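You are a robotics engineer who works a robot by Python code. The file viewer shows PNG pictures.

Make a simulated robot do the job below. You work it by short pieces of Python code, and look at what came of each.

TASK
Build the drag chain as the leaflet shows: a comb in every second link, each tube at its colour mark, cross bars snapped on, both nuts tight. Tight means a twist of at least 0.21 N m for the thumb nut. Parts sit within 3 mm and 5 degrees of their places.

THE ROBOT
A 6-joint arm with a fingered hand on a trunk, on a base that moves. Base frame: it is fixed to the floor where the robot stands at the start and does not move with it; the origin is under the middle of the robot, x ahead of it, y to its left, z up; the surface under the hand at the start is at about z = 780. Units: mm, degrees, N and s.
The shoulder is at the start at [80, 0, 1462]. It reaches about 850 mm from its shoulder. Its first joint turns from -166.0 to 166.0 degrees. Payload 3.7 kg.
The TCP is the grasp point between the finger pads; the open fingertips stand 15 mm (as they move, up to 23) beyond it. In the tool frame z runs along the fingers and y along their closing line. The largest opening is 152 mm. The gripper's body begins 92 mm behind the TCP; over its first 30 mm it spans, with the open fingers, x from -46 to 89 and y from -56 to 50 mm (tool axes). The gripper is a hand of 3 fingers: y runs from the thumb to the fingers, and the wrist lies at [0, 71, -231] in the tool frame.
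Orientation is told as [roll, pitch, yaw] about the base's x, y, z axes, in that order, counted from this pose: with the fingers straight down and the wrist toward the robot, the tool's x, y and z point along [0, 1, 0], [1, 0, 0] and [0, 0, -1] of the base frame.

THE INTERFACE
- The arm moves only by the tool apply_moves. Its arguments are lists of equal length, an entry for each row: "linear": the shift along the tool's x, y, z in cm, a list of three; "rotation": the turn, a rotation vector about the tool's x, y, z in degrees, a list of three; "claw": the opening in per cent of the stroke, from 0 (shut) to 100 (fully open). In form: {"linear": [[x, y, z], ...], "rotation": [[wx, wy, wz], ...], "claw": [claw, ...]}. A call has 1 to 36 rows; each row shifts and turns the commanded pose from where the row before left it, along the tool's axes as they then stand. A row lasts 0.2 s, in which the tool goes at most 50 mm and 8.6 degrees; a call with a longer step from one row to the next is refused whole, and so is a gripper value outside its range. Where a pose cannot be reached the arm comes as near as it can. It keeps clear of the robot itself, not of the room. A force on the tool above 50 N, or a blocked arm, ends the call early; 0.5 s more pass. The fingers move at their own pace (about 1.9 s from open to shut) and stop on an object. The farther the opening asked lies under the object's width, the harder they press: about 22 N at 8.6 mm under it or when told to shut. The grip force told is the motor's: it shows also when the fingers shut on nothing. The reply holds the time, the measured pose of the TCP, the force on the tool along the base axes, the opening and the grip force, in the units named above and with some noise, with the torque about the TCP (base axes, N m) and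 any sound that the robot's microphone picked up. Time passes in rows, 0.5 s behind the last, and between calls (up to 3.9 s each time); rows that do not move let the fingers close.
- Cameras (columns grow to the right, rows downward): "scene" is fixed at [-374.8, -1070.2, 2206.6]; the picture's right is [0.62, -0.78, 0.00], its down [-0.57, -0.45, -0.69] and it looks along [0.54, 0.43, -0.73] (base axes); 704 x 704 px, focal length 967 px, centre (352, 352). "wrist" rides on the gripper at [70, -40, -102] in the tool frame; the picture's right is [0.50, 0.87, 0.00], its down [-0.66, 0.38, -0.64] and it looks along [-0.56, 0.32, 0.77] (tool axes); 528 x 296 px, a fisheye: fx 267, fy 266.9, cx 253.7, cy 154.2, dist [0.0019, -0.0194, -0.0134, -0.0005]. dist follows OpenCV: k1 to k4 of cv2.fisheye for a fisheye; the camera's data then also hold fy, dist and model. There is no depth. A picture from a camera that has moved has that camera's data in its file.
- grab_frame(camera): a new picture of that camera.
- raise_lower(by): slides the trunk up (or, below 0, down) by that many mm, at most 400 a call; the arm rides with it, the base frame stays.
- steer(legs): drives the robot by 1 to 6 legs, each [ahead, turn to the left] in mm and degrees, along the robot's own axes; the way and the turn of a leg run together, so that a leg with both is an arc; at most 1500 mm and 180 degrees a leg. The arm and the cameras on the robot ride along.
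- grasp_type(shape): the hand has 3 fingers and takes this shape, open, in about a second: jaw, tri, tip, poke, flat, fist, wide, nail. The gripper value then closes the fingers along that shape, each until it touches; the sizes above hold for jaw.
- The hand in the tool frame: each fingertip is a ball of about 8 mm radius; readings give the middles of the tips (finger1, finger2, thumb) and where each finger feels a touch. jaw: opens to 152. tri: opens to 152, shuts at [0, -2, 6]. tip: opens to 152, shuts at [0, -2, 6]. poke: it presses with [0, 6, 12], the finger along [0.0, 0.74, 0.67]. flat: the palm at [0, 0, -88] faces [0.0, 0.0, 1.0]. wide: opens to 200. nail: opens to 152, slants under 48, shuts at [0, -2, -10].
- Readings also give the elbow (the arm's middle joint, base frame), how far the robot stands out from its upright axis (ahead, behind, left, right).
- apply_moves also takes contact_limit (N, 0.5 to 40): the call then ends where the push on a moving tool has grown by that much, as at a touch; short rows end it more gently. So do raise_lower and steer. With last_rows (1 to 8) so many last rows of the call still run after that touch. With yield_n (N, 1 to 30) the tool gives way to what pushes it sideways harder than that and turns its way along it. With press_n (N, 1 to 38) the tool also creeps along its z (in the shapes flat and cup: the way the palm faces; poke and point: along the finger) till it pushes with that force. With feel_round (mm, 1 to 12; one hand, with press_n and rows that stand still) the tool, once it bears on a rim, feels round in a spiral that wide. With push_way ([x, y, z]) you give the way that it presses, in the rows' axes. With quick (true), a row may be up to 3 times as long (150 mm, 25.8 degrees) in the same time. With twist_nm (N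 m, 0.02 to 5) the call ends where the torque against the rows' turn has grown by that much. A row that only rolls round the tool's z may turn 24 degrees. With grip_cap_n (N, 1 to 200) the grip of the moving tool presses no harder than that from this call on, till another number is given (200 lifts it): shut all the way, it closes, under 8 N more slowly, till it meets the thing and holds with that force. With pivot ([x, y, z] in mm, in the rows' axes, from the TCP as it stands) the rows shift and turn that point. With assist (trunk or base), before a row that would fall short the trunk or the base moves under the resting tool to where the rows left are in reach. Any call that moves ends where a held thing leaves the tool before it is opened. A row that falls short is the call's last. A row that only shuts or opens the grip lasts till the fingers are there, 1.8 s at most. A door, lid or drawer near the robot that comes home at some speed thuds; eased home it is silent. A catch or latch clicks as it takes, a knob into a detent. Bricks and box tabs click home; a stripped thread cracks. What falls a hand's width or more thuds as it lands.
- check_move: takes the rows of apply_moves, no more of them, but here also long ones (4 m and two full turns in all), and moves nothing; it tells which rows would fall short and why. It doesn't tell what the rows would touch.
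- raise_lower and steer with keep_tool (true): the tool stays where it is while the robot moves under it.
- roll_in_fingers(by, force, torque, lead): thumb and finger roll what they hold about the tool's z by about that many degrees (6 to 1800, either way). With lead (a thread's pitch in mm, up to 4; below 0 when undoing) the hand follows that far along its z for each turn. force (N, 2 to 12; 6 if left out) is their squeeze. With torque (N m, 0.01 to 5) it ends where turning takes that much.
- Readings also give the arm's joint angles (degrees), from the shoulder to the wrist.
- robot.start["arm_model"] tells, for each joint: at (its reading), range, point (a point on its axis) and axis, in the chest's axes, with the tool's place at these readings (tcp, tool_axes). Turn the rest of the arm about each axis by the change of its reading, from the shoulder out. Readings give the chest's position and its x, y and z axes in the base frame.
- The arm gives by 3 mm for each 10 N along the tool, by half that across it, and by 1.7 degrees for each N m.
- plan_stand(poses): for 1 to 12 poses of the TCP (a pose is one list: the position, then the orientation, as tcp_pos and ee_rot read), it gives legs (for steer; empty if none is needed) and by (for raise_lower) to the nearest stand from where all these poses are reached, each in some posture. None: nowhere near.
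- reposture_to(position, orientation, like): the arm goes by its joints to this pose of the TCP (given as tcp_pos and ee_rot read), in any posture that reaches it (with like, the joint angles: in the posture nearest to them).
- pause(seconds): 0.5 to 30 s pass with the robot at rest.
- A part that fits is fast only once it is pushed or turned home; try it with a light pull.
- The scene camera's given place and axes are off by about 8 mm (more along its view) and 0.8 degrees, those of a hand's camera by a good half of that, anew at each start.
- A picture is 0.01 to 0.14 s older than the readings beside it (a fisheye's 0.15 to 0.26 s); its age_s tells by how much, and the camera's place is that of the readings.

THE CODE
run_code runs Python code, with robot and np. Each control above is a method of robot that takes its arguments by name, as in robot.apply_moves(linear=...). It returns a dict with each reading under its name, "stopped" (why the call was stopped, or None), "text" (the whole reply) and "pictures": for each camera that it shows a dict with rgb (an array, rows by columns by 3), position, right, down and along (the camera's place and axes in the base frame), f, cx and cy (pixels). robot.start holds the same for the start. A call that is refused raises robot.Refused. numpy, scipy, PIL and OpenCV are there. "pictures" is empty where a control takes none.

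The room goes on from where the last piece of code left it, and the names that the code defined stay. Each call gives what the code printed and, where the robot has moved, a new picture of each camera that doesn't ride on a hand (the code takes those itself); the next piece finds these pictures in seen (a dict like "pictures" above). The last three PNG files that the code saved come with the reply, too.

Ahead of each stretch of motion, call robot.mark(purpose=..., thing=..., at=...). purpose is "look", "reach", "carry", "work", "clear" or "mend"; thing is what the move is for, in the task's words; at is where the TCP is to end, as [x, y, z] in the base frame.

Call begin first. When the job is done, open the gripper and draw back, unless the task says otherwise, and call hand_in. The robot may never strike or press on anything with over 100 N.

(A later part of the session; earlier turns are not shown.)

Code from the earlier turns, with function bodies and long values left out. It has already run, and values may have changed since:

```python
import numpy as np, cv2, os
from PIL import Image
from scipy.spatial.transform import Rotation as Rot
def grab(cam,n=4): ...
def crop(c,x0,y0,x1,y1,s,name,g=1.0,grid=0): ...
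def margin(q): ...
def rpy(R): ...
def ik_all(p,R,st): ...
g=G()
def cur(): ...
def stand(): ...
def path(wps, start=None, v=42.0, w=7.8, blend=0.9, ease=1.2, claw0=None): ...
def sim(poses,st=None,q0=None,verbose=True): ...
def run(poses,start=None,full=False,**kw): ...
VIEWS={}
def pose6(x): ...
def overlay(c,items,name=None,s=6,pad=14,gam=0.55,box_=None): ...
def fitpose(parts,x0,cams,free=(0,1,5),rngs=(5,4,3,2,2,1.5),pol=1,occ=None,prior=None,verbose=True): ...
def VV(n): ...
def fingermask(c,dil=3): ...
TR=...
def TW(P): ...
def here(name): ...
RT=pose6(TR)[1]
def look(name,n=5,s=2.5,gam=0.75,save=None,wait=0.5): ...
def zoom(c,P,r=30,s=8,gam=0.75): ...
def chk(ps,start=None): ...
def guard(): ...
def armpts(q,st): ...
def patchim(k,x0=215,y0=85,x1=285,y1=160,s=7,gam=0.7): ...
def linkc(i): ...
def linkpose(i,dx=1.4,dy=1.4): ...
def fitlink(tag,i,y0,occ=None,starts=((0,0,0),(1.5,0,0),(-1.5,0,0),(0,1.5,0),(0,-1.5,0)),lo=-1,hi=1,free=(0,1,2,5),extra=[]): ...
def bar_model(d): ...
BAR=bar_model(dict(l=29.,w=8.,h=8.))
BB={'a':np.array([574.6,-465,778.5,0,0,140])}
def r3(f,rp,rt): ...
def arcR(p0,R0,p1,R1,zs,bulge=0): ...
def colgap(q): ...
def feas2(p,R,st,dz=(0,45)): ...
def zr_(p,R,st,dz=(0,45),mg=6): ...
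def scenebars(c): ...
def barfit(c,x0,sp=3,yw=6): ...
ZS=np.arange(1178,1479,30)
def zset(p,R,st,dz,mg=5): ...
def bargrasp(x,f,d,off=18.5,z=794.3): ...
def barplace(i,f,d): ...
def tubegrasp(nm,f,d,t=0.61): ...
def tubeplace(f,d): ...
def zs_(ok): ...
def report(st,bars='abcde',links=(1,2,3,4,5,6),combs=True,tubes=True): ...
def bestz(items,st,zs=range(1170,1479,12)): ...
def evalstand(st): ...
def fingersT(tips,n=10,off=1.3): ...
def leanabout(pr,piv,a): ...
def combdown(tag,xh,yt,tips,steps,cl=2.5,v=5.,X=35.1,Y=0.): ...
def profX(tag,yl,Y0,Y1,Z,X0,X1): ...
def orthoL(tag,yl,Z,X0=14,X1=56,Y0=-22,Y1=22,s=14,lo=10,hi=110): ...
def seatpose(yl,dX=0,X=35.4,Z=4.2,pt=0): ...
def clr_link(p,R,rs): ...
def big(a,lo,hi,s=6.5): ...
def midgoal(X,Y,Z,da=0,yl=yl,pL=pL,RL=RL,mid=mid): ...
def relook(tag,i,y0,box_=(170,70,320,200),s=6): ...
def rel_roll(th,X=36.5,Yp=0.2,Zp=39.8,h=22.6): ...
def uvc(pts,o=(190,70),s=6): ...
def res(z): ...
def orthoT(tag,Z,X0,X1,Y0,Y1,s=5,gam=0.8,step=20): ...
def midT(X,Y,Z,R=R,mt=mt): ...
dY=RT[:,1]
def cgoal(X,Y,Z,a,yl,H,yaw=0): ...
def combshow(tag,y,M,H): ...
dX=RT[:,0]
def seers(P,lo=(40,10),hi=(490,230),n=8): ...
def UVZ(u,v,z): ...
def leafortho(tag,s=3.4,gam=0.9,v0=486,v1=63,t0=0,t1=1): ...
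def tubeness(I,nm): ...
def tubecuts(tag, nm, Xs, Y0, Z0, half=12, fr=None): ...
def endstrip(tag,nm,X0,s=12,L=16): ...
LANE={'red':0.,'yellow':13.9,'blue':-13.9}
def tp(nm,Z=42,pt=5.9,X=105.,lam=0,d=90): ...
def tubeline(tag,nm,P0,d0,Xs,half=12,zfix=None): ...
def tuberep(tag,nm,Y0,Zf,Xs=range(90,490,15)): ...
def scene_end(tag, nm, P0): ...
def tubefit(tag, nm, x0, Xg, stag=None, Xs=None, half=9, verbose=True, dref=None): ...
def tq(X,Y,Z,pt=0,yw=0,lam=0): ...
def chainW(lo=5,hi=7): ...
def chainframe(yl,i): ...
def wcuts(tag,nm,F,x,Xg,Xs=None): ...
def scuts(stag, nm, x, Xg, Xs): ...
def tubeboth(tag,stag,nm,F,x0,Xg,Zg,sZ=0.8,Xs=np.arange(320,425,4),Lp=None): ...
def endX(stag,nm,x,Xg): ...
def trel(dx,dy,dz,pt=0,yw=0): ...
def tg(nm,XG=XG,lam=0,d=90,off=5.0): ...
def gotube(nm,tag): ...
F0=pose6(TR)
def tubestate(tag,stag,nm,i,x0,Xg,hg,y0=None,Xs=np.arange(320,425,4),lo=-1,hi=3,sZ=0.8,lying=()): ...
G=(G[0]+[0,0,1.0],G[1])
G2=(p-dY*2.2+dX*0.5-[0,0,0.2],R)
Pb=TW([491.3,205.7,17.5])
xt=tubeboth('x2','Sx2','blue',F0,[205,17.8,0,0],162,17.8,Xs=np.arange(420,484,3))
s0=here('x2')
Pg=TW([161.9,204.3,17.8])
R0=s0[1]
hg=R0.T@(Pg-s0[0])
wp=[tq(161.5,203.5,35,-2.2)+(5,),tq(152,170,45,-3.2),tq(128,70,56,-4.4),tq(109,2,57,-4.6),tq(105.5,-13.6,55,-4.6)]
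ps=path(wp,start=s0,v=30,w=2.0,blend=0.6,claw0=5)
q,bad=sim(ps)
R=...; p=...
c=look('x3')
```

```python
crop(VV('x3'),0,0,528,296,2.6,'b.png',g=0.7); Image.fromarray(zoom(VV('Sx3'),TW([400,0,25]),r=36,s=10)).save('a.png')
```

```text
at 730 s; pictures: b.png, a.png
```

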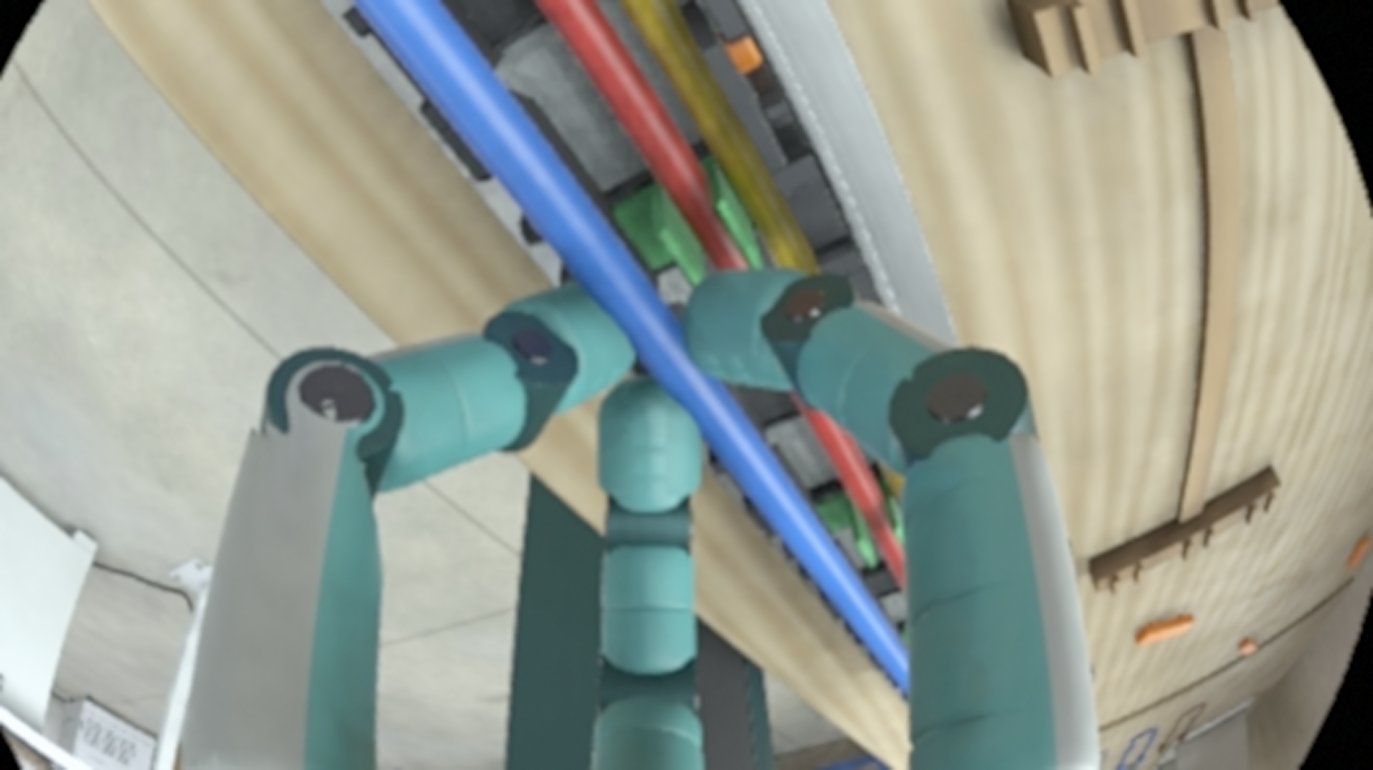

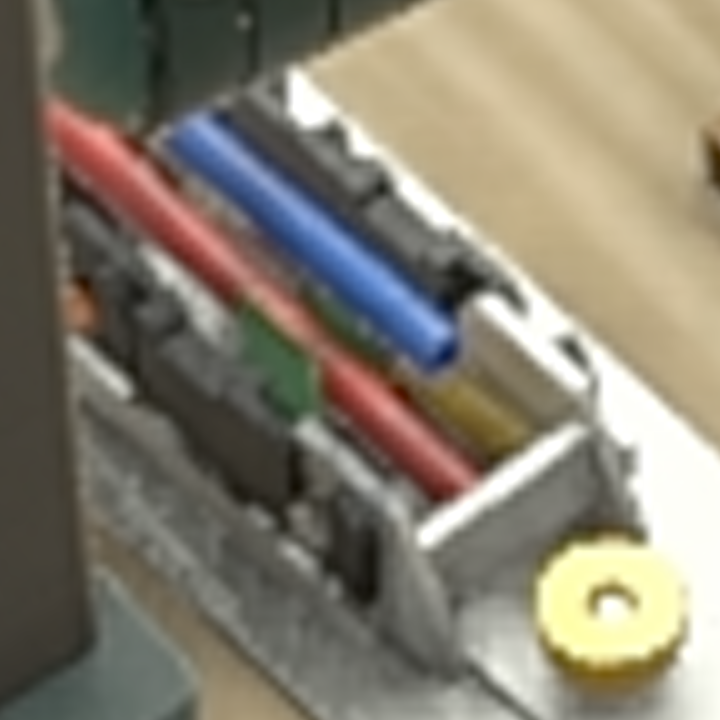

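```python
def fixmask(tag):
    VV(tag); c=VIEWS[tag]; I=c['rgb']; bl=cv2.dilate((tubeness(I,'blue')>0.35).astype(np.uint8),np.ones((3,3)))>0
    c2=dict(c); I2=I.copy(); I2[bl]=128; c2['rgb']=I2; c['mask']=fingermask(c2)
fixmask('x3')
xt,yx3=tubestate('x3','Sx3','blue',2,[-14,55,0,0.04],105,hg,lying=[]); print('end X',endX('Sx3','blue',xt,105))
```

```text
score 0.375 [-0.9, -0.63, 0.3, 0.0, 0.0, 0.07]
  score 0.370 [-0.9, -0.64, 0.24, 0.0, 0.0, 0.06]
  score 0.358 [-0.9, -0.65, 0.4, 0.0, 0.0, 0.07]
  score 0.330 [-0.49, -0.58, -0.59, 0.0, 0.0, 0.03]
grip [106.1 -12.   53.8] tips [[106.2, 0.2, 54.2], [115.8, -21.7, 57.6], [95.7, -22.5, 54.7]] r [16.8 11.2 11.9] F [-0.12, -0.1, -0.08] 6.0 [[9.1, 4.5, 4.9], [-3.7, 9.5, 5.3], [6.1, -9.6, 5.2]]
X -45: Y -13.6(0.6) Z 48.7(1.3) | X 105: Y -11.4(0.3) Z 54.2(0.8) | X 244: Y -9.4(0.3) Z 59.4(0.6) | X 384: Y -7.3(0.4) Z 64.5(0.9) | X 434: Y -6.6(0.5) Z 66.3(1.1) | 
 yaw 0.84 pitch -2.10 n 22/17 scene width 6.8
end X 434.8000000000045
at 730 s; pictures: a.png
```

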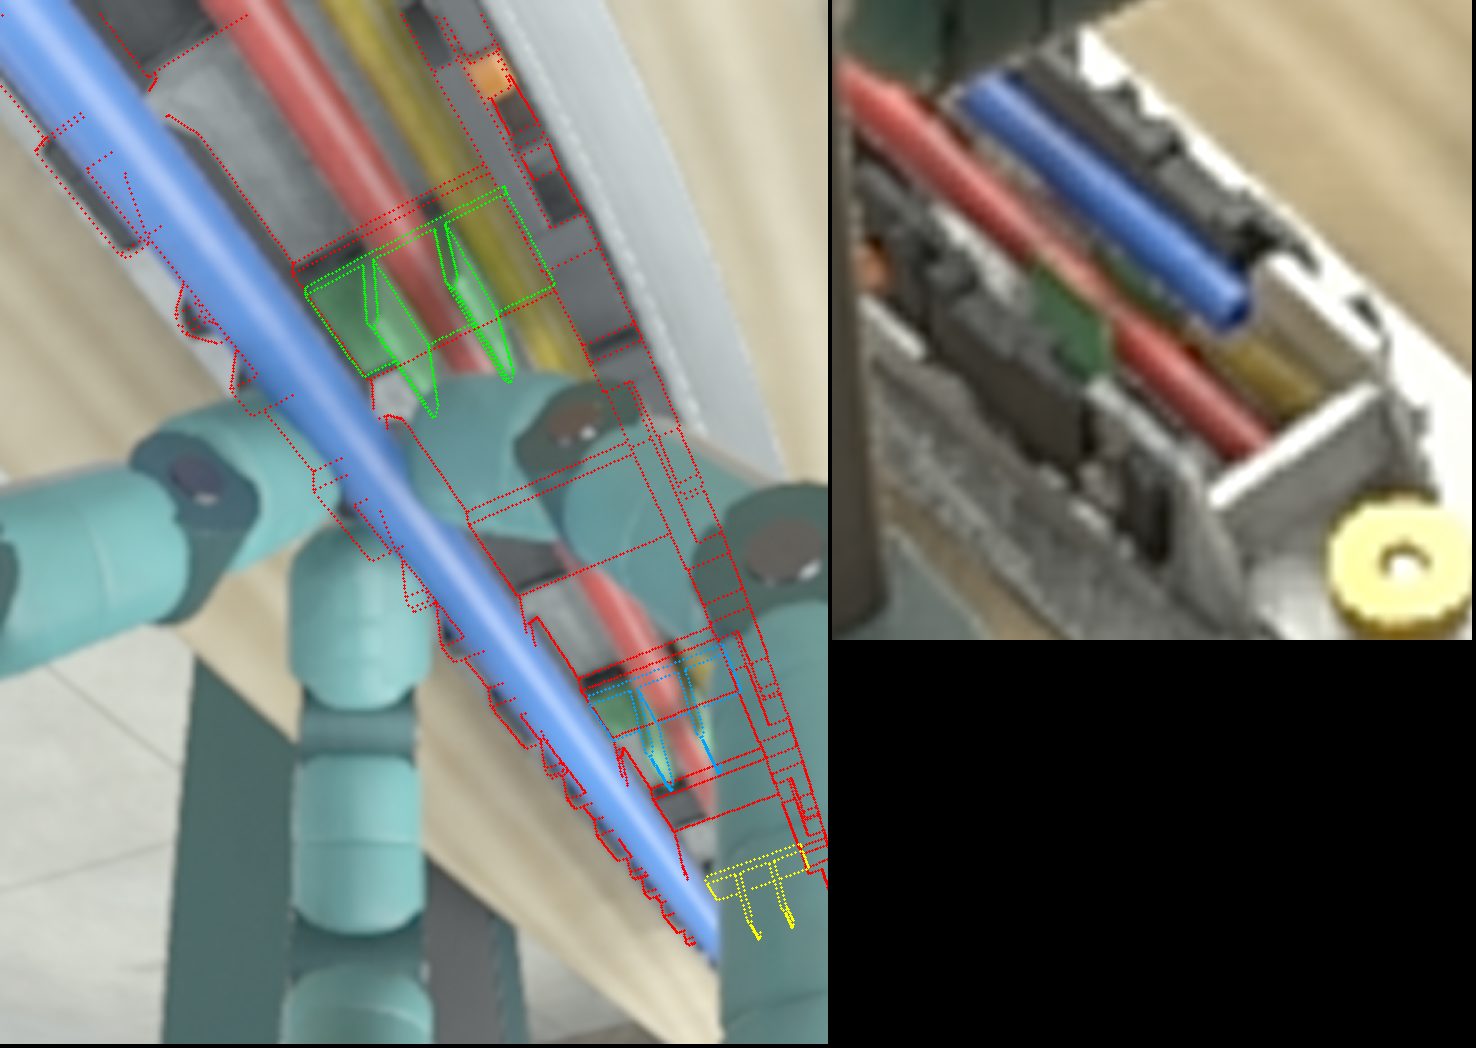

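```python
s0=here('x3'); p,R=s0; Pg=p+R@hg
ps=path([trel(0,-2.4,-4.5,2.8,-0.95)],start=s0,v=4,w=1.3)
r=run(ps,start=s0)
c=look('x4'); fixmask('x4'); VIEWS['Sx4']=grab('scene',5)
xt,yx4=tubestate('x4','Sx4','blue',2,[-14,49,0,-0.01],105,hg); print('end X',endX('Sx4','blue',xt,105))
```

```text
STOP: None time_s 730.6 | tcp_pos [469.0, 22.5, 840.2] | ee_rot [-0.8, -1.7, -70.2] | force [-0.4, -0.3, -1.0] | ft_torque [0.02, 0.04, -0.02] | opening 15.5 | grasp_force 6.5 | fingertips [[14.4, 8.6, 6.3], [-9.5, 6.0, 3.7], [0.0, -11.9, 5.0]] | joint angles [-86.4, 10.7, 0.0, 117.6, 21.7, -95.4, 153.5] | chest position [327.8, -332.5, 1265.7]
   > touch: [[9.4, 4.8, 5.1], [-3.7, 9.0, 5.1], [5.7, -9.0, 4.7]]
   > joints allow a turn about the tool's z of: [20.0, -40.0]
  score 0.356 [-0.21, -0.97, 0.73, 0.0, 0.0, 0.03]
  score 0.345 [-0.23, -0.89, 1.03, 0.0, 0.0, 0.02]
  score 0.333 [0.17, -1.01, 0.15, 0.0, 0.0, -0.04]
  score 0.309 [-0.07, -0.99, 0.48, 0.0, 0.0, 0.06]
grip [105.7 -14.2  49.5] tips [[106.1, -1.9, 50.0], [115.3, -24.1, 52.8], [95.1, -24.5, 50.9]] r [16.8 11.2 11.9] F [-0.14, -0.41, -0.49] 6.3 [[8.9, 5.4, 4.8], [-3.0, 9.4, 5.1], [6.2, -8.8, 5.2]]
X -45: Y -12.5(0.6) Z 51.8(1.3) | X 105: Y -13.6(0.3) Z 49.9(0.8) | X 244: Y -14.7(0.3) Z 48.1(0.6) | X 384: Y -15.8(0.4) Z 46.4(1.0) | X 434: Y -16.2(0.5) Z 45.7(1.2) | 
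 yaw -0.44 pitch 0.73 n 21/19 scene width 5.5
end X 436.2000000000048
at 731 s; pictures: scene, a.png
```

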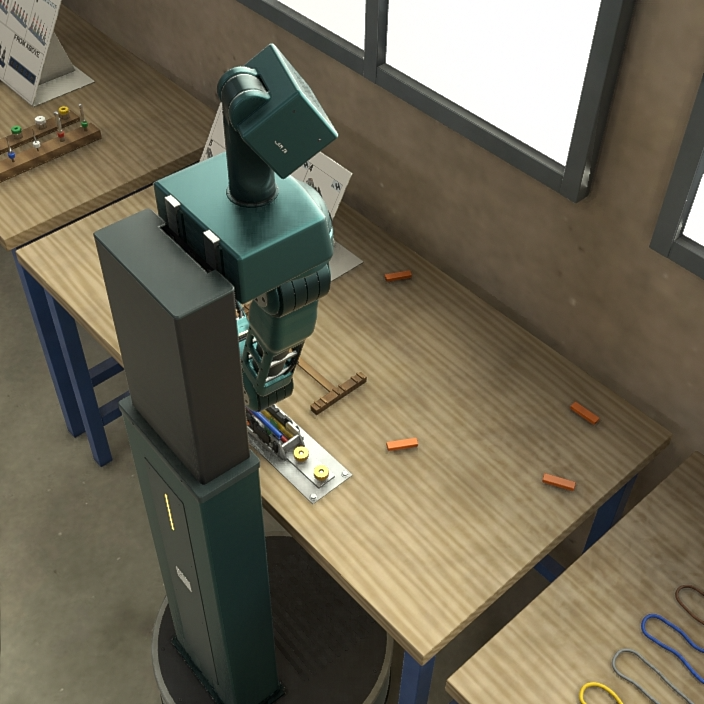

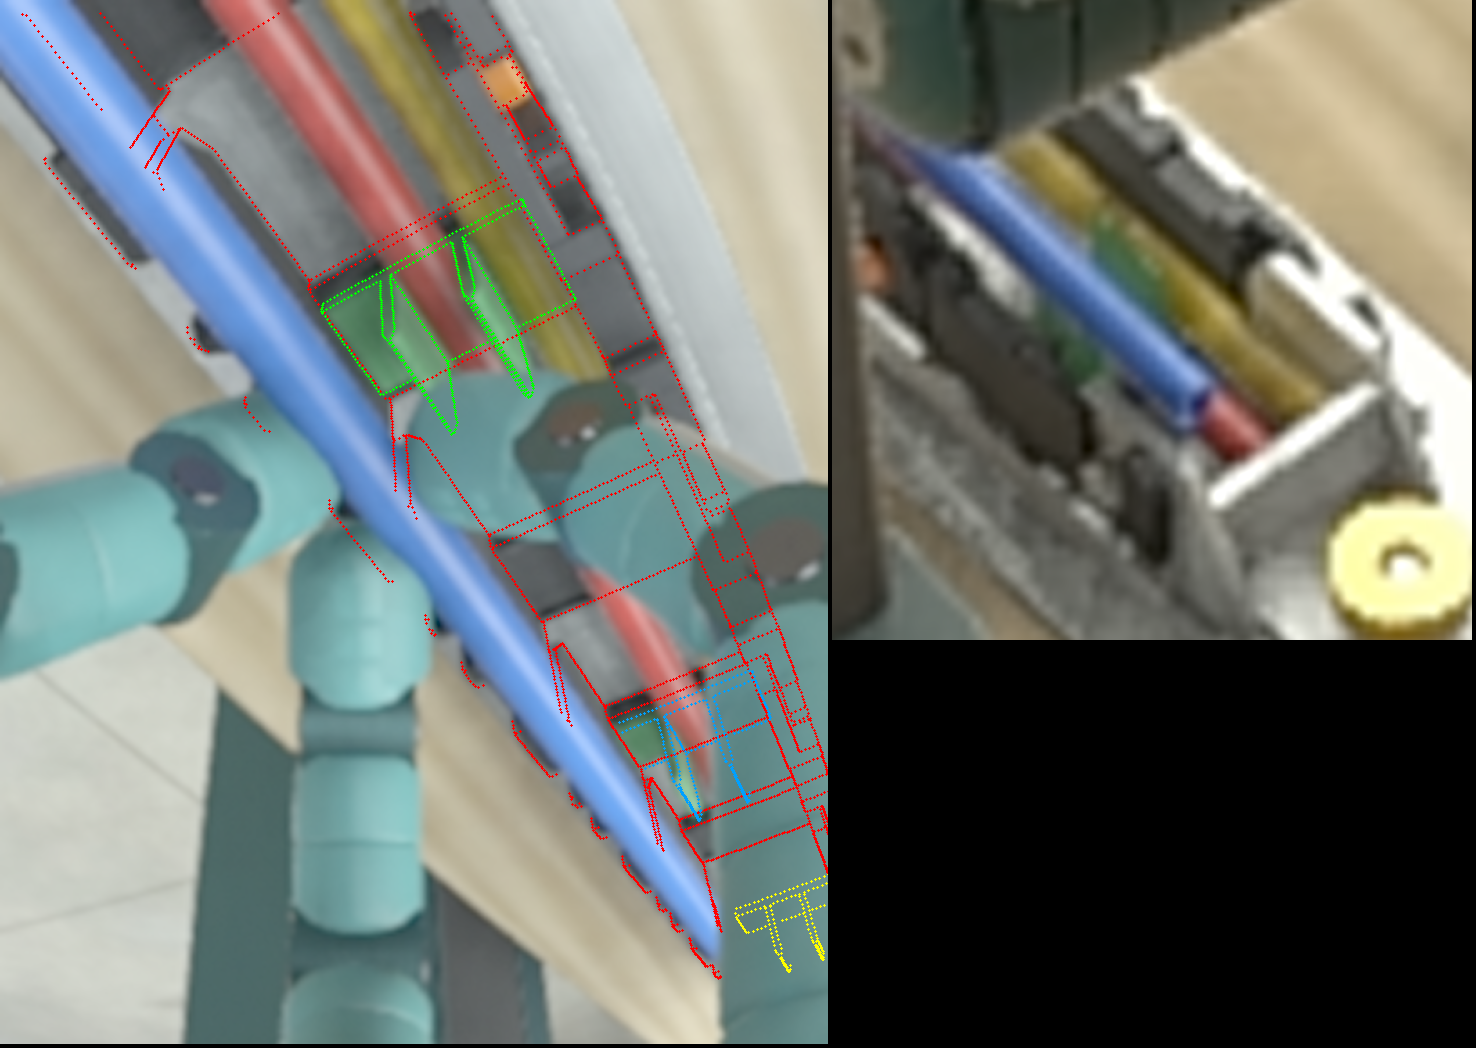

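```python
s0=here('x4'); p,R=s0; Pg=p+R@hg
ps=[trel(0.3,0,-0.2,0.2,0.35),trel(0.5,-0.1,-0.7,0.8,0.52),trel(0.5,-0.1,-1.4,1.6,0.52),trel(0.5,-0.1,-2.1,2.5,0.52),trel(0.5,-0.1,-2.8,3.4,0.52),trel(0.5,-0.1,-3.5,4.3,0.52),trel(0.5,-0.1,-4.2,5.1,0.52),trel(0.5,-0.1,-4.5,5.6,0.52)]
r=run(ps,start=s0,contact_limit=3)
c=look('x5'); fixmask('x5'); VIEWS['Sx5']=grab('scene',5)
xt,yx5=tubestate('x5','Sx5','blue',2,[-14,45,0,-0.105],105,hg)
```

```text
STOP: None time_s 733.2 | tcp_pos [469.5, 22.7, 835.8] | ee_rot [1.8, 3.4, -69.8] | force [0.3, 0.5, -0.2] | ft_torque [0.02, -0.03, 0.04] | opening 15.5 | grasp_force 6.7 | fingertips [[14.4, 8.6, 6.3], [-9.5, 6.0, 3.7], [0.0, -11.9, 5.0]] | joint angles [-85.6, 6.2, 0.0, 120.7, 23.1, -89.1, 150.3] | chest position [327.8, -332.6, 1265.7]
   > touch: [[8.8, 4.7, 4.7], [-4.1, 8.8, 5.2], [6.3, -9.0, 5.1]]
   > joints allow a turn about the tool's z of: [20.0, -50.0]
  score 0.340 [-0.23, -0.0, 2.09, 0.0, 0.0, 0.43]
  score 0.321 [-0.24, 0.14, 2.72, 0.0, 0.0, 0.61]
  score 0.298 [-0.61, -0.06, 2.35, 0.0, 0.0, 0.85]
  score 0.292 [0.04, 0.19, 1.38, 0.0, 0.0, -0.09]
grip [105.6 -14.9  44. ] tips [[106.0, -2.7, 44.5], [115.5, -24.8, 46.4], [95.2, -25.2, 46.5]] r [16.8 11.2 11.9] F [-0.34, 0.02, -0.24] 6.1 [[8.9, 4.6, 5.1], [-3.9, 9.8, 4.5], [6.3, -8.8, 5.0]]
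X -45: Y -14.4(0.6) Z 57.8(1.4) | X 105: Y -14.4(0.3) Z 44.6(0.8) | X 244: Y -14.4(0.3) Z 32.2(0.7) | X 384: Y -14.4(0.4) Z 19.8(1.1) | X 434: Y -14.4(0.5) Z 15.4(1.3) | 
 yaw -0.00 pitch 5.07 n 22/16 scene width 2.6
at 734 s; pictures: scene, a.png
```

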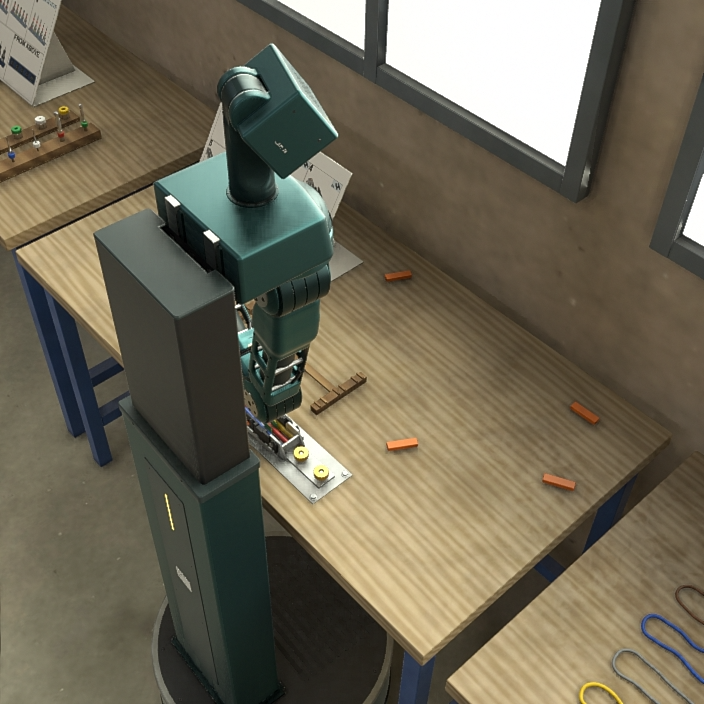

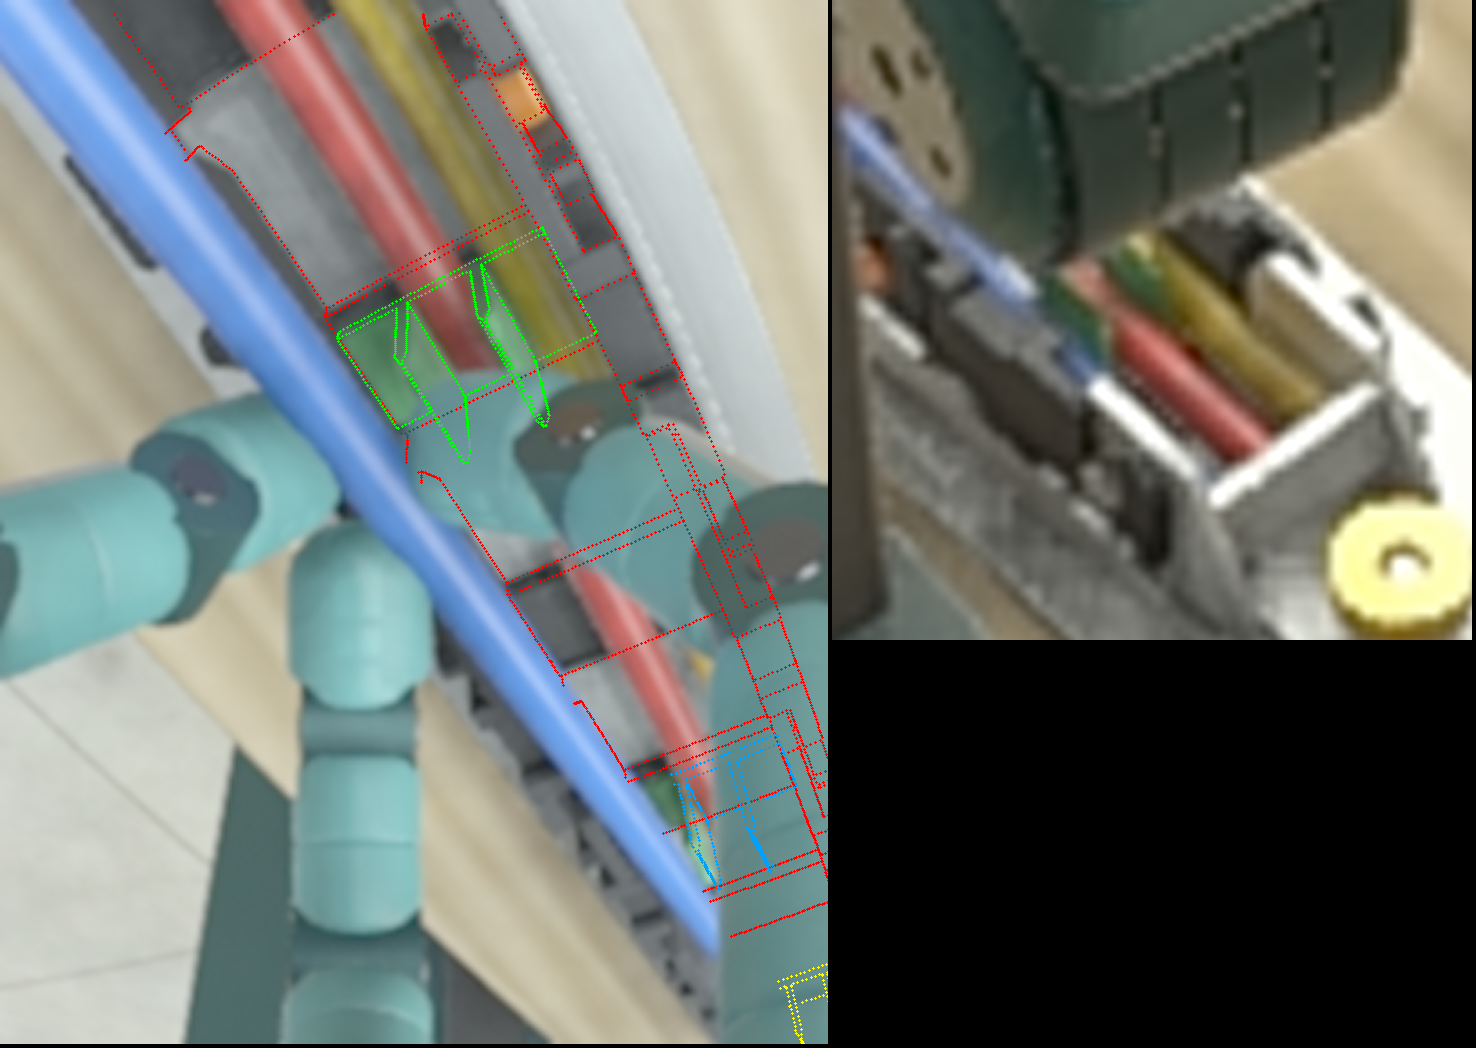

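```python
s0=here('x5'); p,R=s0; Pg=p+R@hg
robot.mark(purpose='clear',thing='blue tube',at=cur()[0].round(1).tolist())
q1=trel(0.5,1.3,0.3,0.4,-0.15)[:2]
r=run([q1+(5,),q1+(8.5,),q1+(8.5,),q1+(11.5,),q1+(11.5,),q1+(15,),q1+(15,)],start=s0,grip_cap_n=2)
c=look('x6'); VIEWS['Sx6']=grab('scene',5); crop(VV('x6'),0,0,528,296,2.6,'b.png',g=0.65)
Image.fromarray(zoom(VV('Sx6'),TW([400,0,25]),r=32,s=10)).save('a.png'); print(np.hypot(*c['tips'][:,:2].T).round(1),g.last.get('touch'))
```

```text
STOP: None time_s 735.4 | tcp_pos [470.8, 20.9, 835.8] | ee_rot [1.8, 3.4, -69.8] | force [-0.3, -0.4, 0.4] | ft_torque [-0.03, 0.01, -0.06] | opening 23.2 | grasp_force 0.0 | fingertips [[17.1, 10.5, 6.0], [-17.8, 10.1, 5.8], [0.0, -19.9, 6.4]] | joint angles [-85.4, 6.3, 0.0, 121.0, 23.2, -89.5, 150.3] | chest position [327.9, -332.5, 1265.7]
   > mean force: [0.23, 0.19, 0.41]
   > touch: [-, [-14.4, 10.1, 16.6], -]
   > joints allow a turn about the tool's z of: [20.0, -50.0]
[20.1 20.5 19.9] [None, [-14.2, 11.7, 15.3], None]
at 736 s; pictures: scene, b.png, a.png
```

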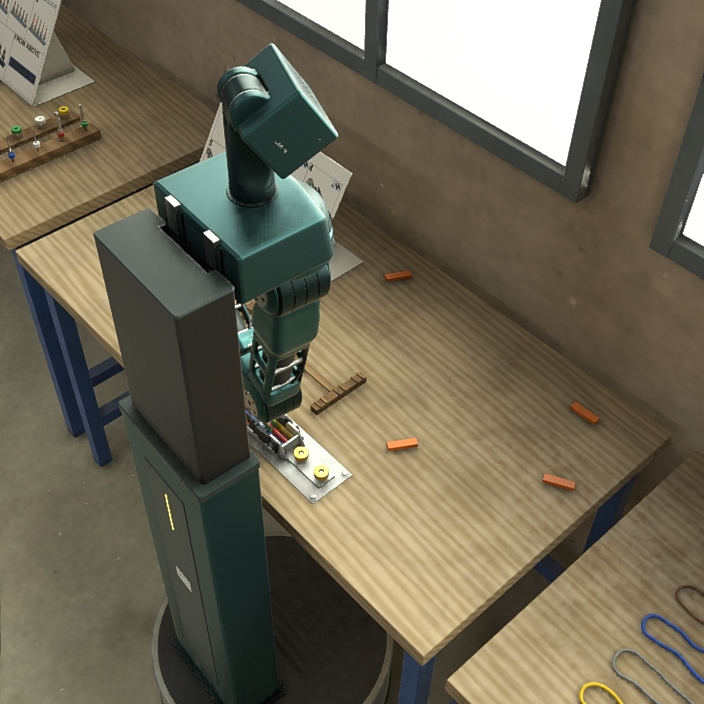

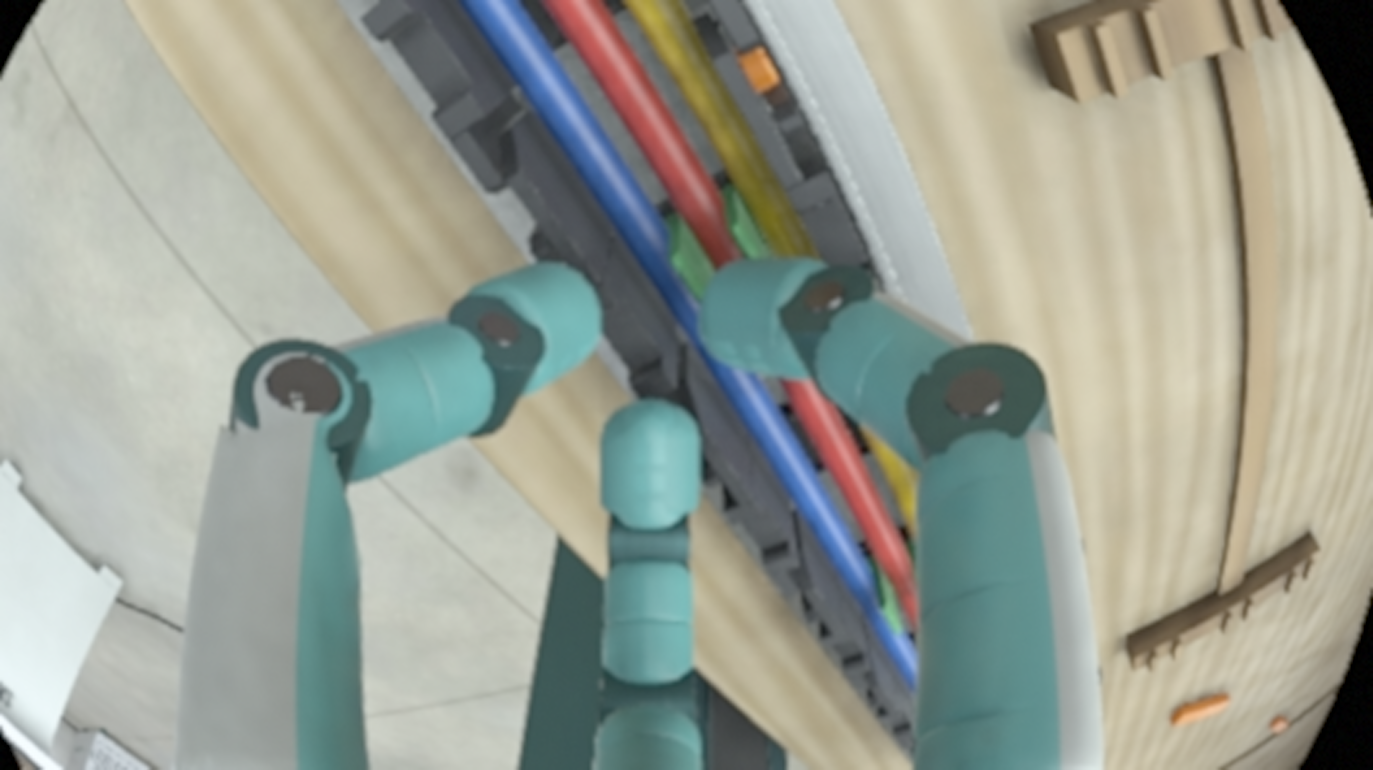

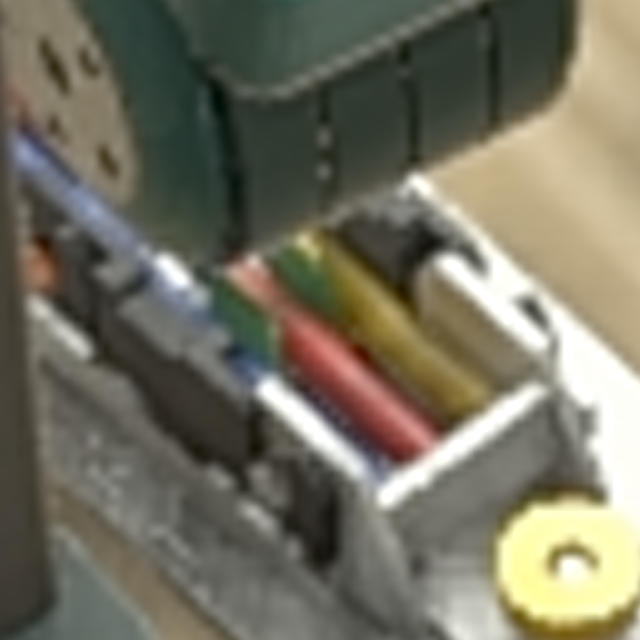

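```python
fixmask('x6'); y,M=fitlink('x6',2,linkpose(2,0.5,0.3)+[0,0,-0.5,0,0,0],starts=[(dx,dy,0) for dx in (-1.5,0,1.5) for dy in (-1.5,0,1.5)],lo=-1,hi=3); F=chainframe(y,2)
for nm in LANE:
    try:
        X,Pl,N,D=wcuts('x6',nm,F,[LANE[nm],12.3,0,0],105); print(nm,' | '.join('%.0f: %.1f'%(x_,((Pl[i]-[x_,LANE[nm],12.3])@N[i])) for i,x_ in enumerate(X)))
    except Exception as e: print(nm,e)
print(ZS); report(stand()[:3],bars='abcdeg',combs=False,tubes=False)
print([ (v.min(0),v.max(0)) for v in BAR])
```

```text
score 0.309 [-0.88, -1.13, 0.97, 0.0, 0.0, -0.04]
  score 0.309 [-0.89, -1.13, 0.97, 0.0, 0.0, -0.04]
  score 0.309 [-0.87, -1.15, 0.9, 0.0, 0.0, -0.03]
  score 0.309 [-0.88, -1.12, 0.99, 0.0, 0.0, -0.04]
red 55: -0.7 | 61: -0.9 | 67: -0.8 | 73: -0.8 | 79: -0.8 | 85: -0.9 | 91: -0.9 | 97: -0.5 | 181: -1.4 | 187: -0.9 | 193: -0.7 | 199: -0.8 | 205: -0.8 | 211: -0.6 | 217: -0.6
yellow 61: -0.4 | 67: -0.0 | 73: -0.0 | 79: -0.1 | 85: 0.0 | 91: 0.4 | 97: 0.0 | 103: -0.1
blue 55: -0.1 | 67: -0.1 | 79: -0.2 | 85: -0.1 | 91: -0.5 | 97: 0.2 | 187: -0.5 | 193: -0.1 | 199: -0.4 | 205: -0.5 | 211: -0.4 | 241: -0.1 | 247: 0.6 | 253: 1.2 | 271: 2.1 | 277: 1.9
[1178 1208 1238 1268 1298 1328 1358 1388 1418 1448 1478]
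stand (327.9, -332.5, np.float64(-12.081950957659108)) shoulder [ 406. -349.] clear [44. 65.]
 bar a ['f1/180 1478-1478+1']
 bar b ['th/180 1208-1448-1', 'f1/0 1268-1418-1', 'f1/180 1298-1328+1', 'f2/0 1208-1448+1']
 bar c ['th/180 1178-1268-1', 'f1/180 1178-1268+1']
 bar d ['th/180 1178-1298-1', 'f1/180 1178-1238+1']
 bar e ['th/0 1178-1328-1', 'f1/180 1178-1268-1', 'f2/180 1178-1358+1']
 bar g []
 link 1 ['th/0 1298-1448-1', 'th/180 1328-1448+1', 'f1/0 1208-1478+1', 'f2/180 1208-1478-1']
 link 2 ['th/0 1358-1478-1', 'th/180 1388-1478+1', 'f1/0 1238-1478+1', 'f2/180 1238-1478-1']
 link 3 ['th/0 1388-1478-1', 'th/180 1418-1478+1', 'f1/0 1268-1478+1', 'f2/180 1268-1478-1']
 link 4 ['th/0 1388-1478-1', 'th/180 1418-1478+1', 'f1/0 1298-1478+1', 'f2/180 1298-1478-1']
 link 5 ['th/0 1388-1478-1', 'th/180 1448-1478+1']
 link 6 []
[(array([-29.,  -8.,   0.]), array([29.,  8.,  8.]))]
at 736 s; pictures: none, as the robot has not moved
```

```python
st=stand()
def marg(pose,s,dz):
    out=[]
    for d in dz:
        r_=ik_all(pose[0]+[0,0,d],pose[1],s)
        if not r_: return '   far   '
        q=r_[1]; out.append((margin(q),q[3],colgap(q),armpts(q,s)[0][2,2]))
    o=np.array(out).min(0); return '%3.0f/%3.0f/%3.0f'%(o[0],o[1],o[3]-782.5)
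items=[('c',bargrasp(BB['c'],'f1',180),(0,30)),('d',bargrasp(BB['d'],'f1',180),(0,30)),('b',bargrasp(BB['b'],'f1',180),(0,30)),('a',bargrasp(BB['a'],'f1',180),(0,30))]+[('L%d'%i,barplace(i,'f1',0),(0,22)) for i in (1,2,3,4,5)]
print('     '+' '.join('%-11s'%n for n,_,_ in items))
for zc in range(1230,1400,12): print(zc,' '.join('%-11s'%marg(po,st[:3]+(zc,),dz) for n,po,dz in items))
for n,po,dz in items:
    r_=ik_all(*po,st); print(n,po[0].round(),np.round(rpy(po[1])),r_[1].round() if r_ else None)
```

```text
c           d           b           a           L1          L2          L3          L4          L5         
1230  30/ 44/258  27/ 41/262  -3/ 61/217 -31/129/106  16/105/146  10/121/123   5/134/109  -2/146/105 -11/155/108
1242  32/ 40/269  29/ 38/274  -1/ 59/228 -30/127/118  18/104/155  12/119/132   7/133/119  -0/144/116  -9/153/123
1254  34/ 36/281  31/ 33/287   0/ 57/239 -29/125/129  21/102/165  14/118/142  10/131/130   2/142/129  -7/151/137
1266  29/ 31/295  25/ 27/300   2/ 54/251 -27/123/141  23/101/174  17/116/153  12/129/142   3/140/141  -5/148/152
1278  21/ 23/309    far        4/ 51/263 -25/121/153  25/ 99/184  19/115/163  15/128/153   5/138/154  -3/146/167
1290    far         far        6/ 48/275 -23/119/165  27/ 97/195  21/113/174  18/126/165   7/136/166  -1/144/181
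1302    far         far        8/ 44/288 -22/117/176  28/ 96/205  24/111/185  20/124/177   9/134/179   1/141/195
1314    far         far       10/ 39/301 -20/115/188  29/ 94/216  26/109/196  22/122/189  11/132/192   4/139/209
1326    far         far       13/ 34/315 -18/113/200  30/ 92/227  28/107/208  24/120/200  13/130/205   6/137/223
1338    far         far       15/ 25/330 -16/110/212  31/ 90/238  30/105/219  26/118/212  16/127/218   8/134/236
1350    far         far         far      -14/108/224  32/ 87/250  32/103/230  28/115/224  18/125/230  11/132/249
1362    far         far         far      -12/105/236  33/ 85/261  33/101/242  30/113/236  20/123/243  13/129/262
1374    far         far         far      -10/103/248  34/ 82/273  35/ 98/254  32/111/248  22/120/255  16/127/275
1386    far         far         far       -7/100/260  36/ 80/285  36/ 96/266  34/108/260  25/118/268  18/124/287
1398    far         far         far       -5/ 97/272  37/ 77/297  37/ 93/278  37/106/273  27/115/280  21/121/299
c [ 859. -710.  794.] [   0.    0. -157.] [ 33.  53.   0.  31.  39. -72. 103.]
d [ 959. -189.  794.] [  0.   0. -96.] [-21.  55.   0.  27.  40. -74.  97.]
b [ 688. -756.  794.] [   0.    0. -132.] [  51.   42.    0.   54.   39. -108.   77.]
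a [ 589. -477.  794.] [   0.    0. -100.] [  37.   -3.    0.  123.   48. -138.   82.]
L1 [520.  84. 829.] [  0.   0. -69.] [-81.  20.   0. 101.  25. -89. 145.]
L2 [509.  15. 829.] [  0.   0. -69.] [-79.  10.   0. 116.  26. -94. 146.]
L3 [498. -54. 829.] [  0.   0. -69.] [-75.  -1.   0. 129.  29. -98. 144.]
L4 [ 486. -123.  829.] [  0.   0. -69.] [ -69.  -12.    0.  140.   32. -100.  140.]
L5 [ 475. -192.  829.] [  0.   0. -69.] [ -56.  -23.    0.  148.   37. -103.  130.]
at 736 s; pictures: none, as the robot has not moved
```

```python
guard(); st=stand(); s0=here('x6'); G=bargrasp(BB['c'],'f1',180); pre=(G[0]+[0,0,26],G[1])
def swing(s0,goal,zs,c0,c1,up=16,down=0,bulges=(-140,-110,-80,-50,-20,10),v=42,mgmin=6,verbose=True):
    st=stand(); a0=(s0[0]+[0,0,up],s0[1]); a1=(goal[0]+[0,0,down],goal[1]); best=None
    for b in bulges:
        vv=arcR(a0[0],a0[1],a1[0],a1[1],zs,bulge=b); cs=np.linspace(c0,c1,len(vv)+2)
        ps=path([a0+(c0,)]+[w+(cc,) for w,cc in zip(vv,cs[1:-1])]+([a1+(c1,)] if down else [])+[goal+(c1,)],start=s0,blend=1.0,v=v)
        S=[ik_all(p,R,st) for p,R,c in ps]
        if not all(S): continue
        mg=min(margin(s_[1]) for s_ in S); cg=min(colgap(s_[1]) for s_ in S); L=sum(np.linalg.norm(ps[i+1][0]-ps[i][0]) for i in range(len(ps)-1))
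        if verbose: print(b,'rows',len(ps),'len %.0f margin %.0f col %.0f'%(L,mg,cg))
        key=(mg>=mgmin and cg>=70,-L if mg>=mgmin else mg)
        if best is None or key>best[0]: best=(key,ps)
    ps=best[1]; q,bad=sim(ps); assert not bad; return ps
ps=swing(s0,pre,[850,848,843,836,828],15,21); print([p.round().tolist() for p,R,c in ps]); chk(ps,s0)
```

```text
-140 rows 23 len 862 margin 14 col 136
-110 rows 23 len 880 margin 15 col 136
-80 rows 24 len 905 margin 17 col 136
-50 rows 25 len 934 margin 19 col 136
-20 rows 25 len 967 margin 21 col 137
10 rows 26 len 1004 margin 22 col 137
rows 23 margin 14 maxdq 13 leaflet 92 armlow 864 end [33.0, 51.0, 41.0, 38.0, -78.0, 108.0]  
[[480.0, 16.0, 842.0], [504.0, -2.0, 852.0], [537.0, -26.0, 851.0], [569.0, -51.0, 850.0], [598.0, -80.0, 849.0], [625.0, -110.0, 849.0], [652.0, -141.0, 848.0], [678.0, -172.0, 846.0], [703.0, -205.0, 844.0], [727.0, -237.0, 842.0], [750.0, -271.0, 840.0], [772.0, -305.0, 838.0], [793.0, -340.0, 836.0], [809.0, -377.0, 834.0], [824.0, -415.0, 832.0], [838.0, -453.0, 830.0], [850.0, -492.0, 829.0], [856.0, -531.0, 827.0], [857.0, -572.0, 825.0], [858.0, -613.0, 824.0], [858.0, -653.0, 822.0], [859.0, -693.0, 821.0], [859.0, -710.0, 820.0]]
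every row is in reach
fingertips at the last pose, as now bent (base frame): [[855.0, -732.0, 810.0], [841.0, -700.0, 810.0], [875.0, -704.0, 810.0]]
at 736 s; pictures: scene
```

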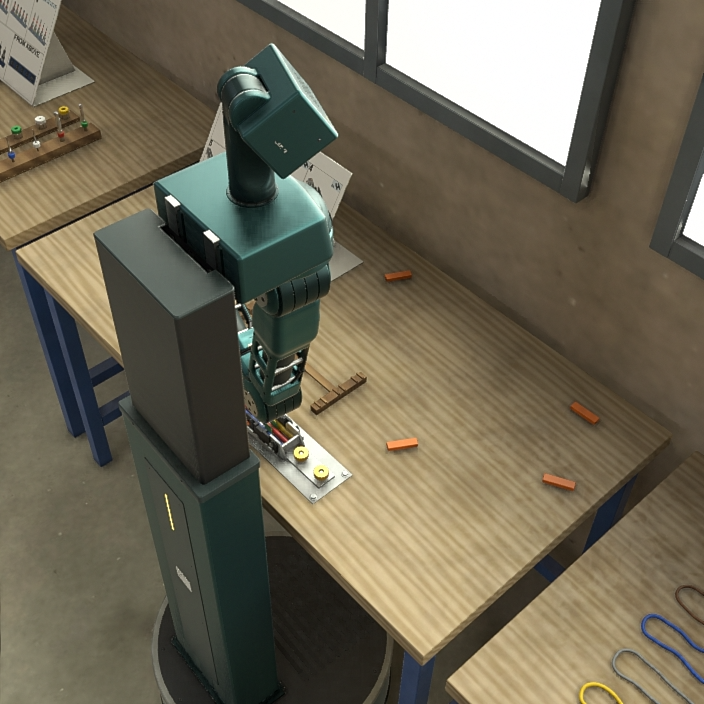

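```python
robot.mark(purpose='reach',thing='cross bar',at=G[0].round(1).tolist())
r=run(ps,start=s0,grip_cap_n=200)
c=look('y1'); crop(VV('y1'),0,0,528,296,2.6,'b.png',g=0.75)
xb=barfit(VV('y1'),BB['c'],sp=2,yw=3); x3=fitpose(BAR,xb,[VV('y1')],free=(0,1,2,5),rngs=(2,1.5),pol=0)
overlay(VV('y1'),[(BAR,pose6(xb))],'a.png',s=7,gam=0.7)
```

```text
STOP: None time_s 741.2 | tcp_pos [857.6, -710.9, 815.7] | ee_rot [-0.1, 0.1, -156.7] | force [-0.8, -0.1, -0.2] | ft_torque [-0.01, 0.06, 0.04] | opening 31.6 | grasp_force 0.1 | fingertips [[20.0, 12.0, 6.0], [-20.1, 12.2, 6.9], [-0.3, -23.5, 6.0]] | joint angles [33.3, 50.8, 0.0, 40.1, 38.0, -77.0, 107.3] | chest position [327.9, -332.6, 1265.7]
   > joints allow a turn about the tool's z of: [50.0, -10.0]
  0.43 [ 857.6 -694.3   82.7]
fit [858.93, -695.16, 781.02, 0.0, 0.0, 82.41] n 122 med 0.21 in 0.90
at 742 s; pictures: scene, b.png, a.png
```

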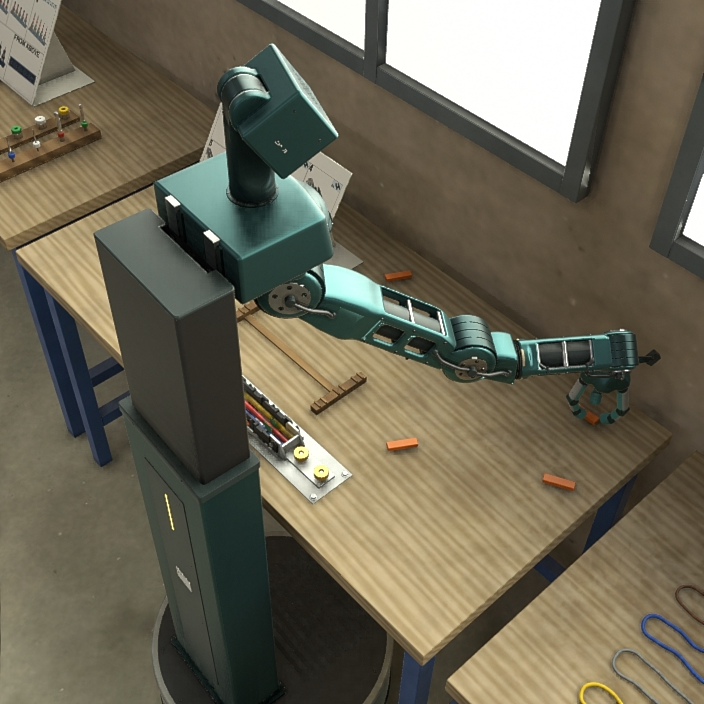

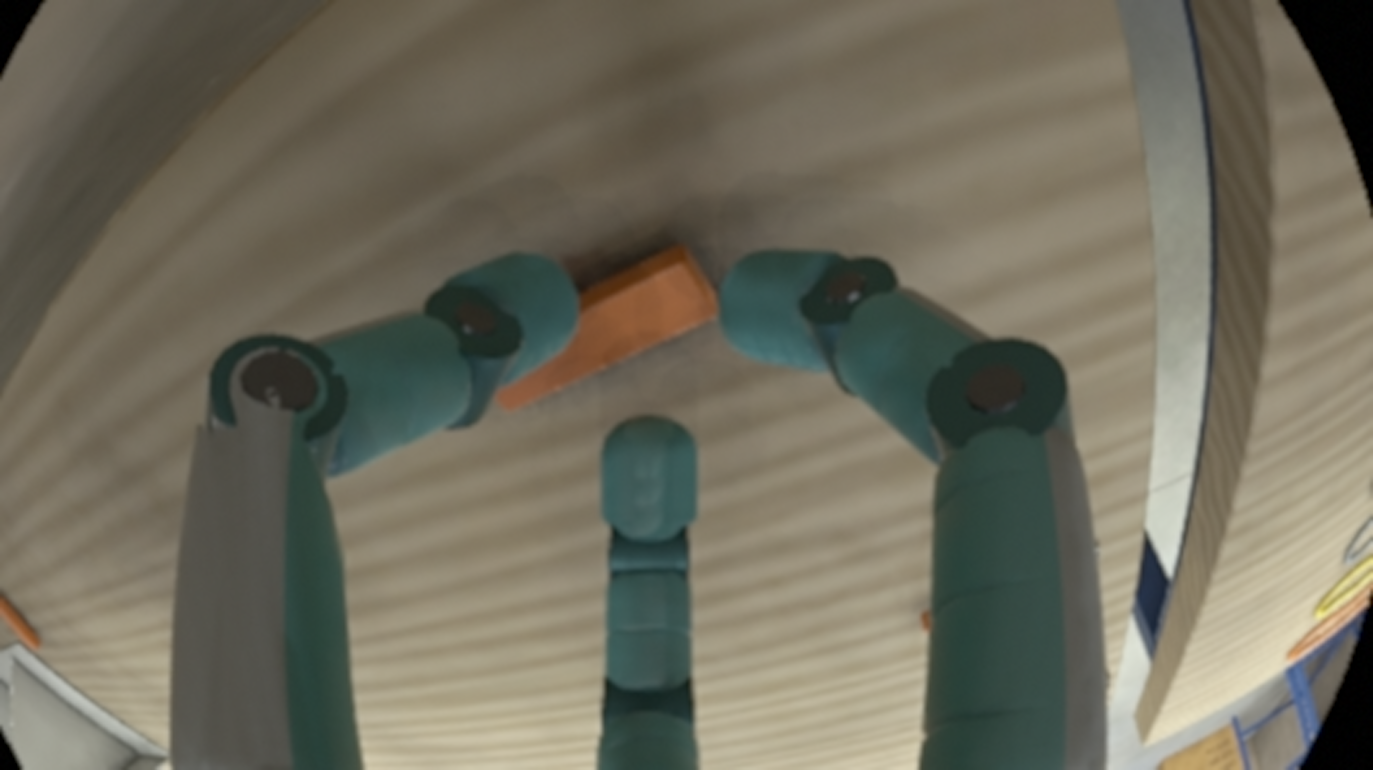

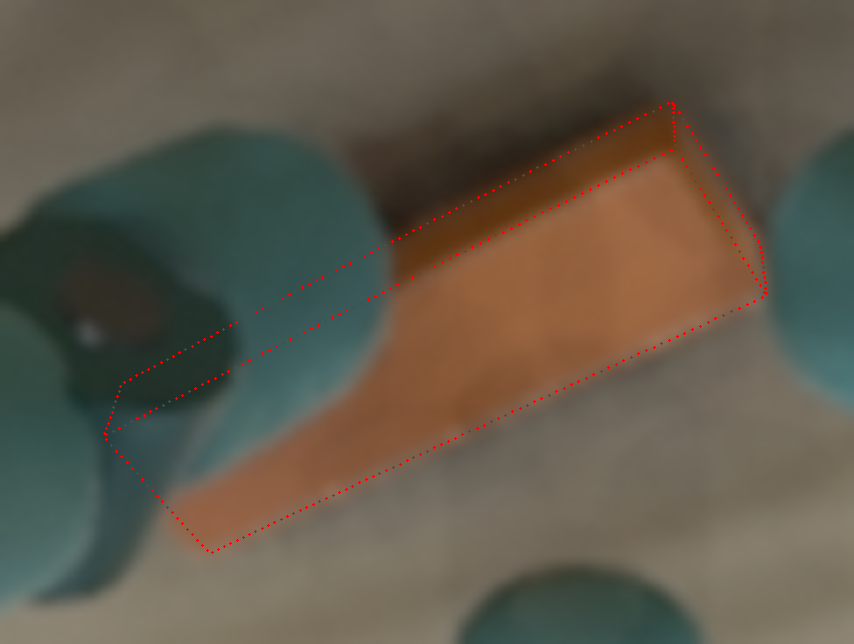

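```python
def barpick(tag,x,f='f1',d=180,zt=778.5,cap=5,claw=8,off=18.5,co=21):
    s0=here(tag); G=bargrasp(x,f,d,off=off,z=zt+15.8)
    ps=path([(G[0]+[0,0,8],G[1],co),(G[0]+[0,0,3.5],G[1],co)],start=s0,v=7,w=2.5,blend=0.4,ease=0.8)
    ps+=[(G[0]+[0,0,dz],G[1],co) for dz in (2.3,1.1,-0.1,-1.3,-2.5)]
    q,bad=sim(ps); assert not bad
    ps+=[(ps[-1][0]+[0,0,0.7],G[1],co),(ps[-1][0]+[0,0,0.7],G[1],claw)]
    robot.mark(purpose='reach',thing='cross bar',at=G[0].round(1).tolist())
    return run(ps,start=s0,contact_limit=2.5,last_rows=2,grip_cap_n=cap)
xb=(xb+x3)/2; print(xb)
r=barpick('y1',xb,zt=779.5); g.claw=8
c=look('y2'); print(np.hypot(*c['tips'][:,:2].T).round(1),g.last['grasp_force'],g.last.get('touch'),g.last['mean force'],here('y2')[0].round(1))
Image.fromarray(patchim('y2',150,70,310,190,7,0.65)).save('a.png')
```

```text
[ 858.2 -694.8  779.8    0.     0.    82.6]
rows 9 margin 30 maxdq 2 leaflet 486 armlow 987 end [33.0, 52.0, 32.0, 39.0, -72.0, 103.0]  
STOP: None time_s 745.6 | tcp_pos [855.4, -712.2, 795.1] | ee_rot [0.0, 0.1, -157.3] | force [-0.1, 0.3, -0.2] | ft_torque [0.0, -0.01, -0.03] | opening 19.3 | grasp_force 3.7 | fingertips [[13.9, 8.1, 5.5], [-14.0, 8.6, 4.6], [0.0, -15.2, 4.7]] | joint angles [33.5, 51.4, 0.0, 34.2, 38.8, -72.8, 104.2] | chest position [327.9, -332.7, 1265.7]
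   > touch: [[7.7, 4.2, 5.6], [-12.0, 4.0, 5.3], [-3.0, -10.0, 5.1]]
   > joints allow a turn about the tool's z of: [50.0, 0.0]
   > a touch in row 9; it went on from row 10
[16.1 16.4 15.2] 3.0 [[7.6, 3.6, 5.3], [-12.3, 4.2, 4.8], [-3.0, -9.7, 4.0]] [-0.14, -0.38, -0.14] [ 854.9 -712.7  795.6]
at 746 s; pictures: scene, a.png
```

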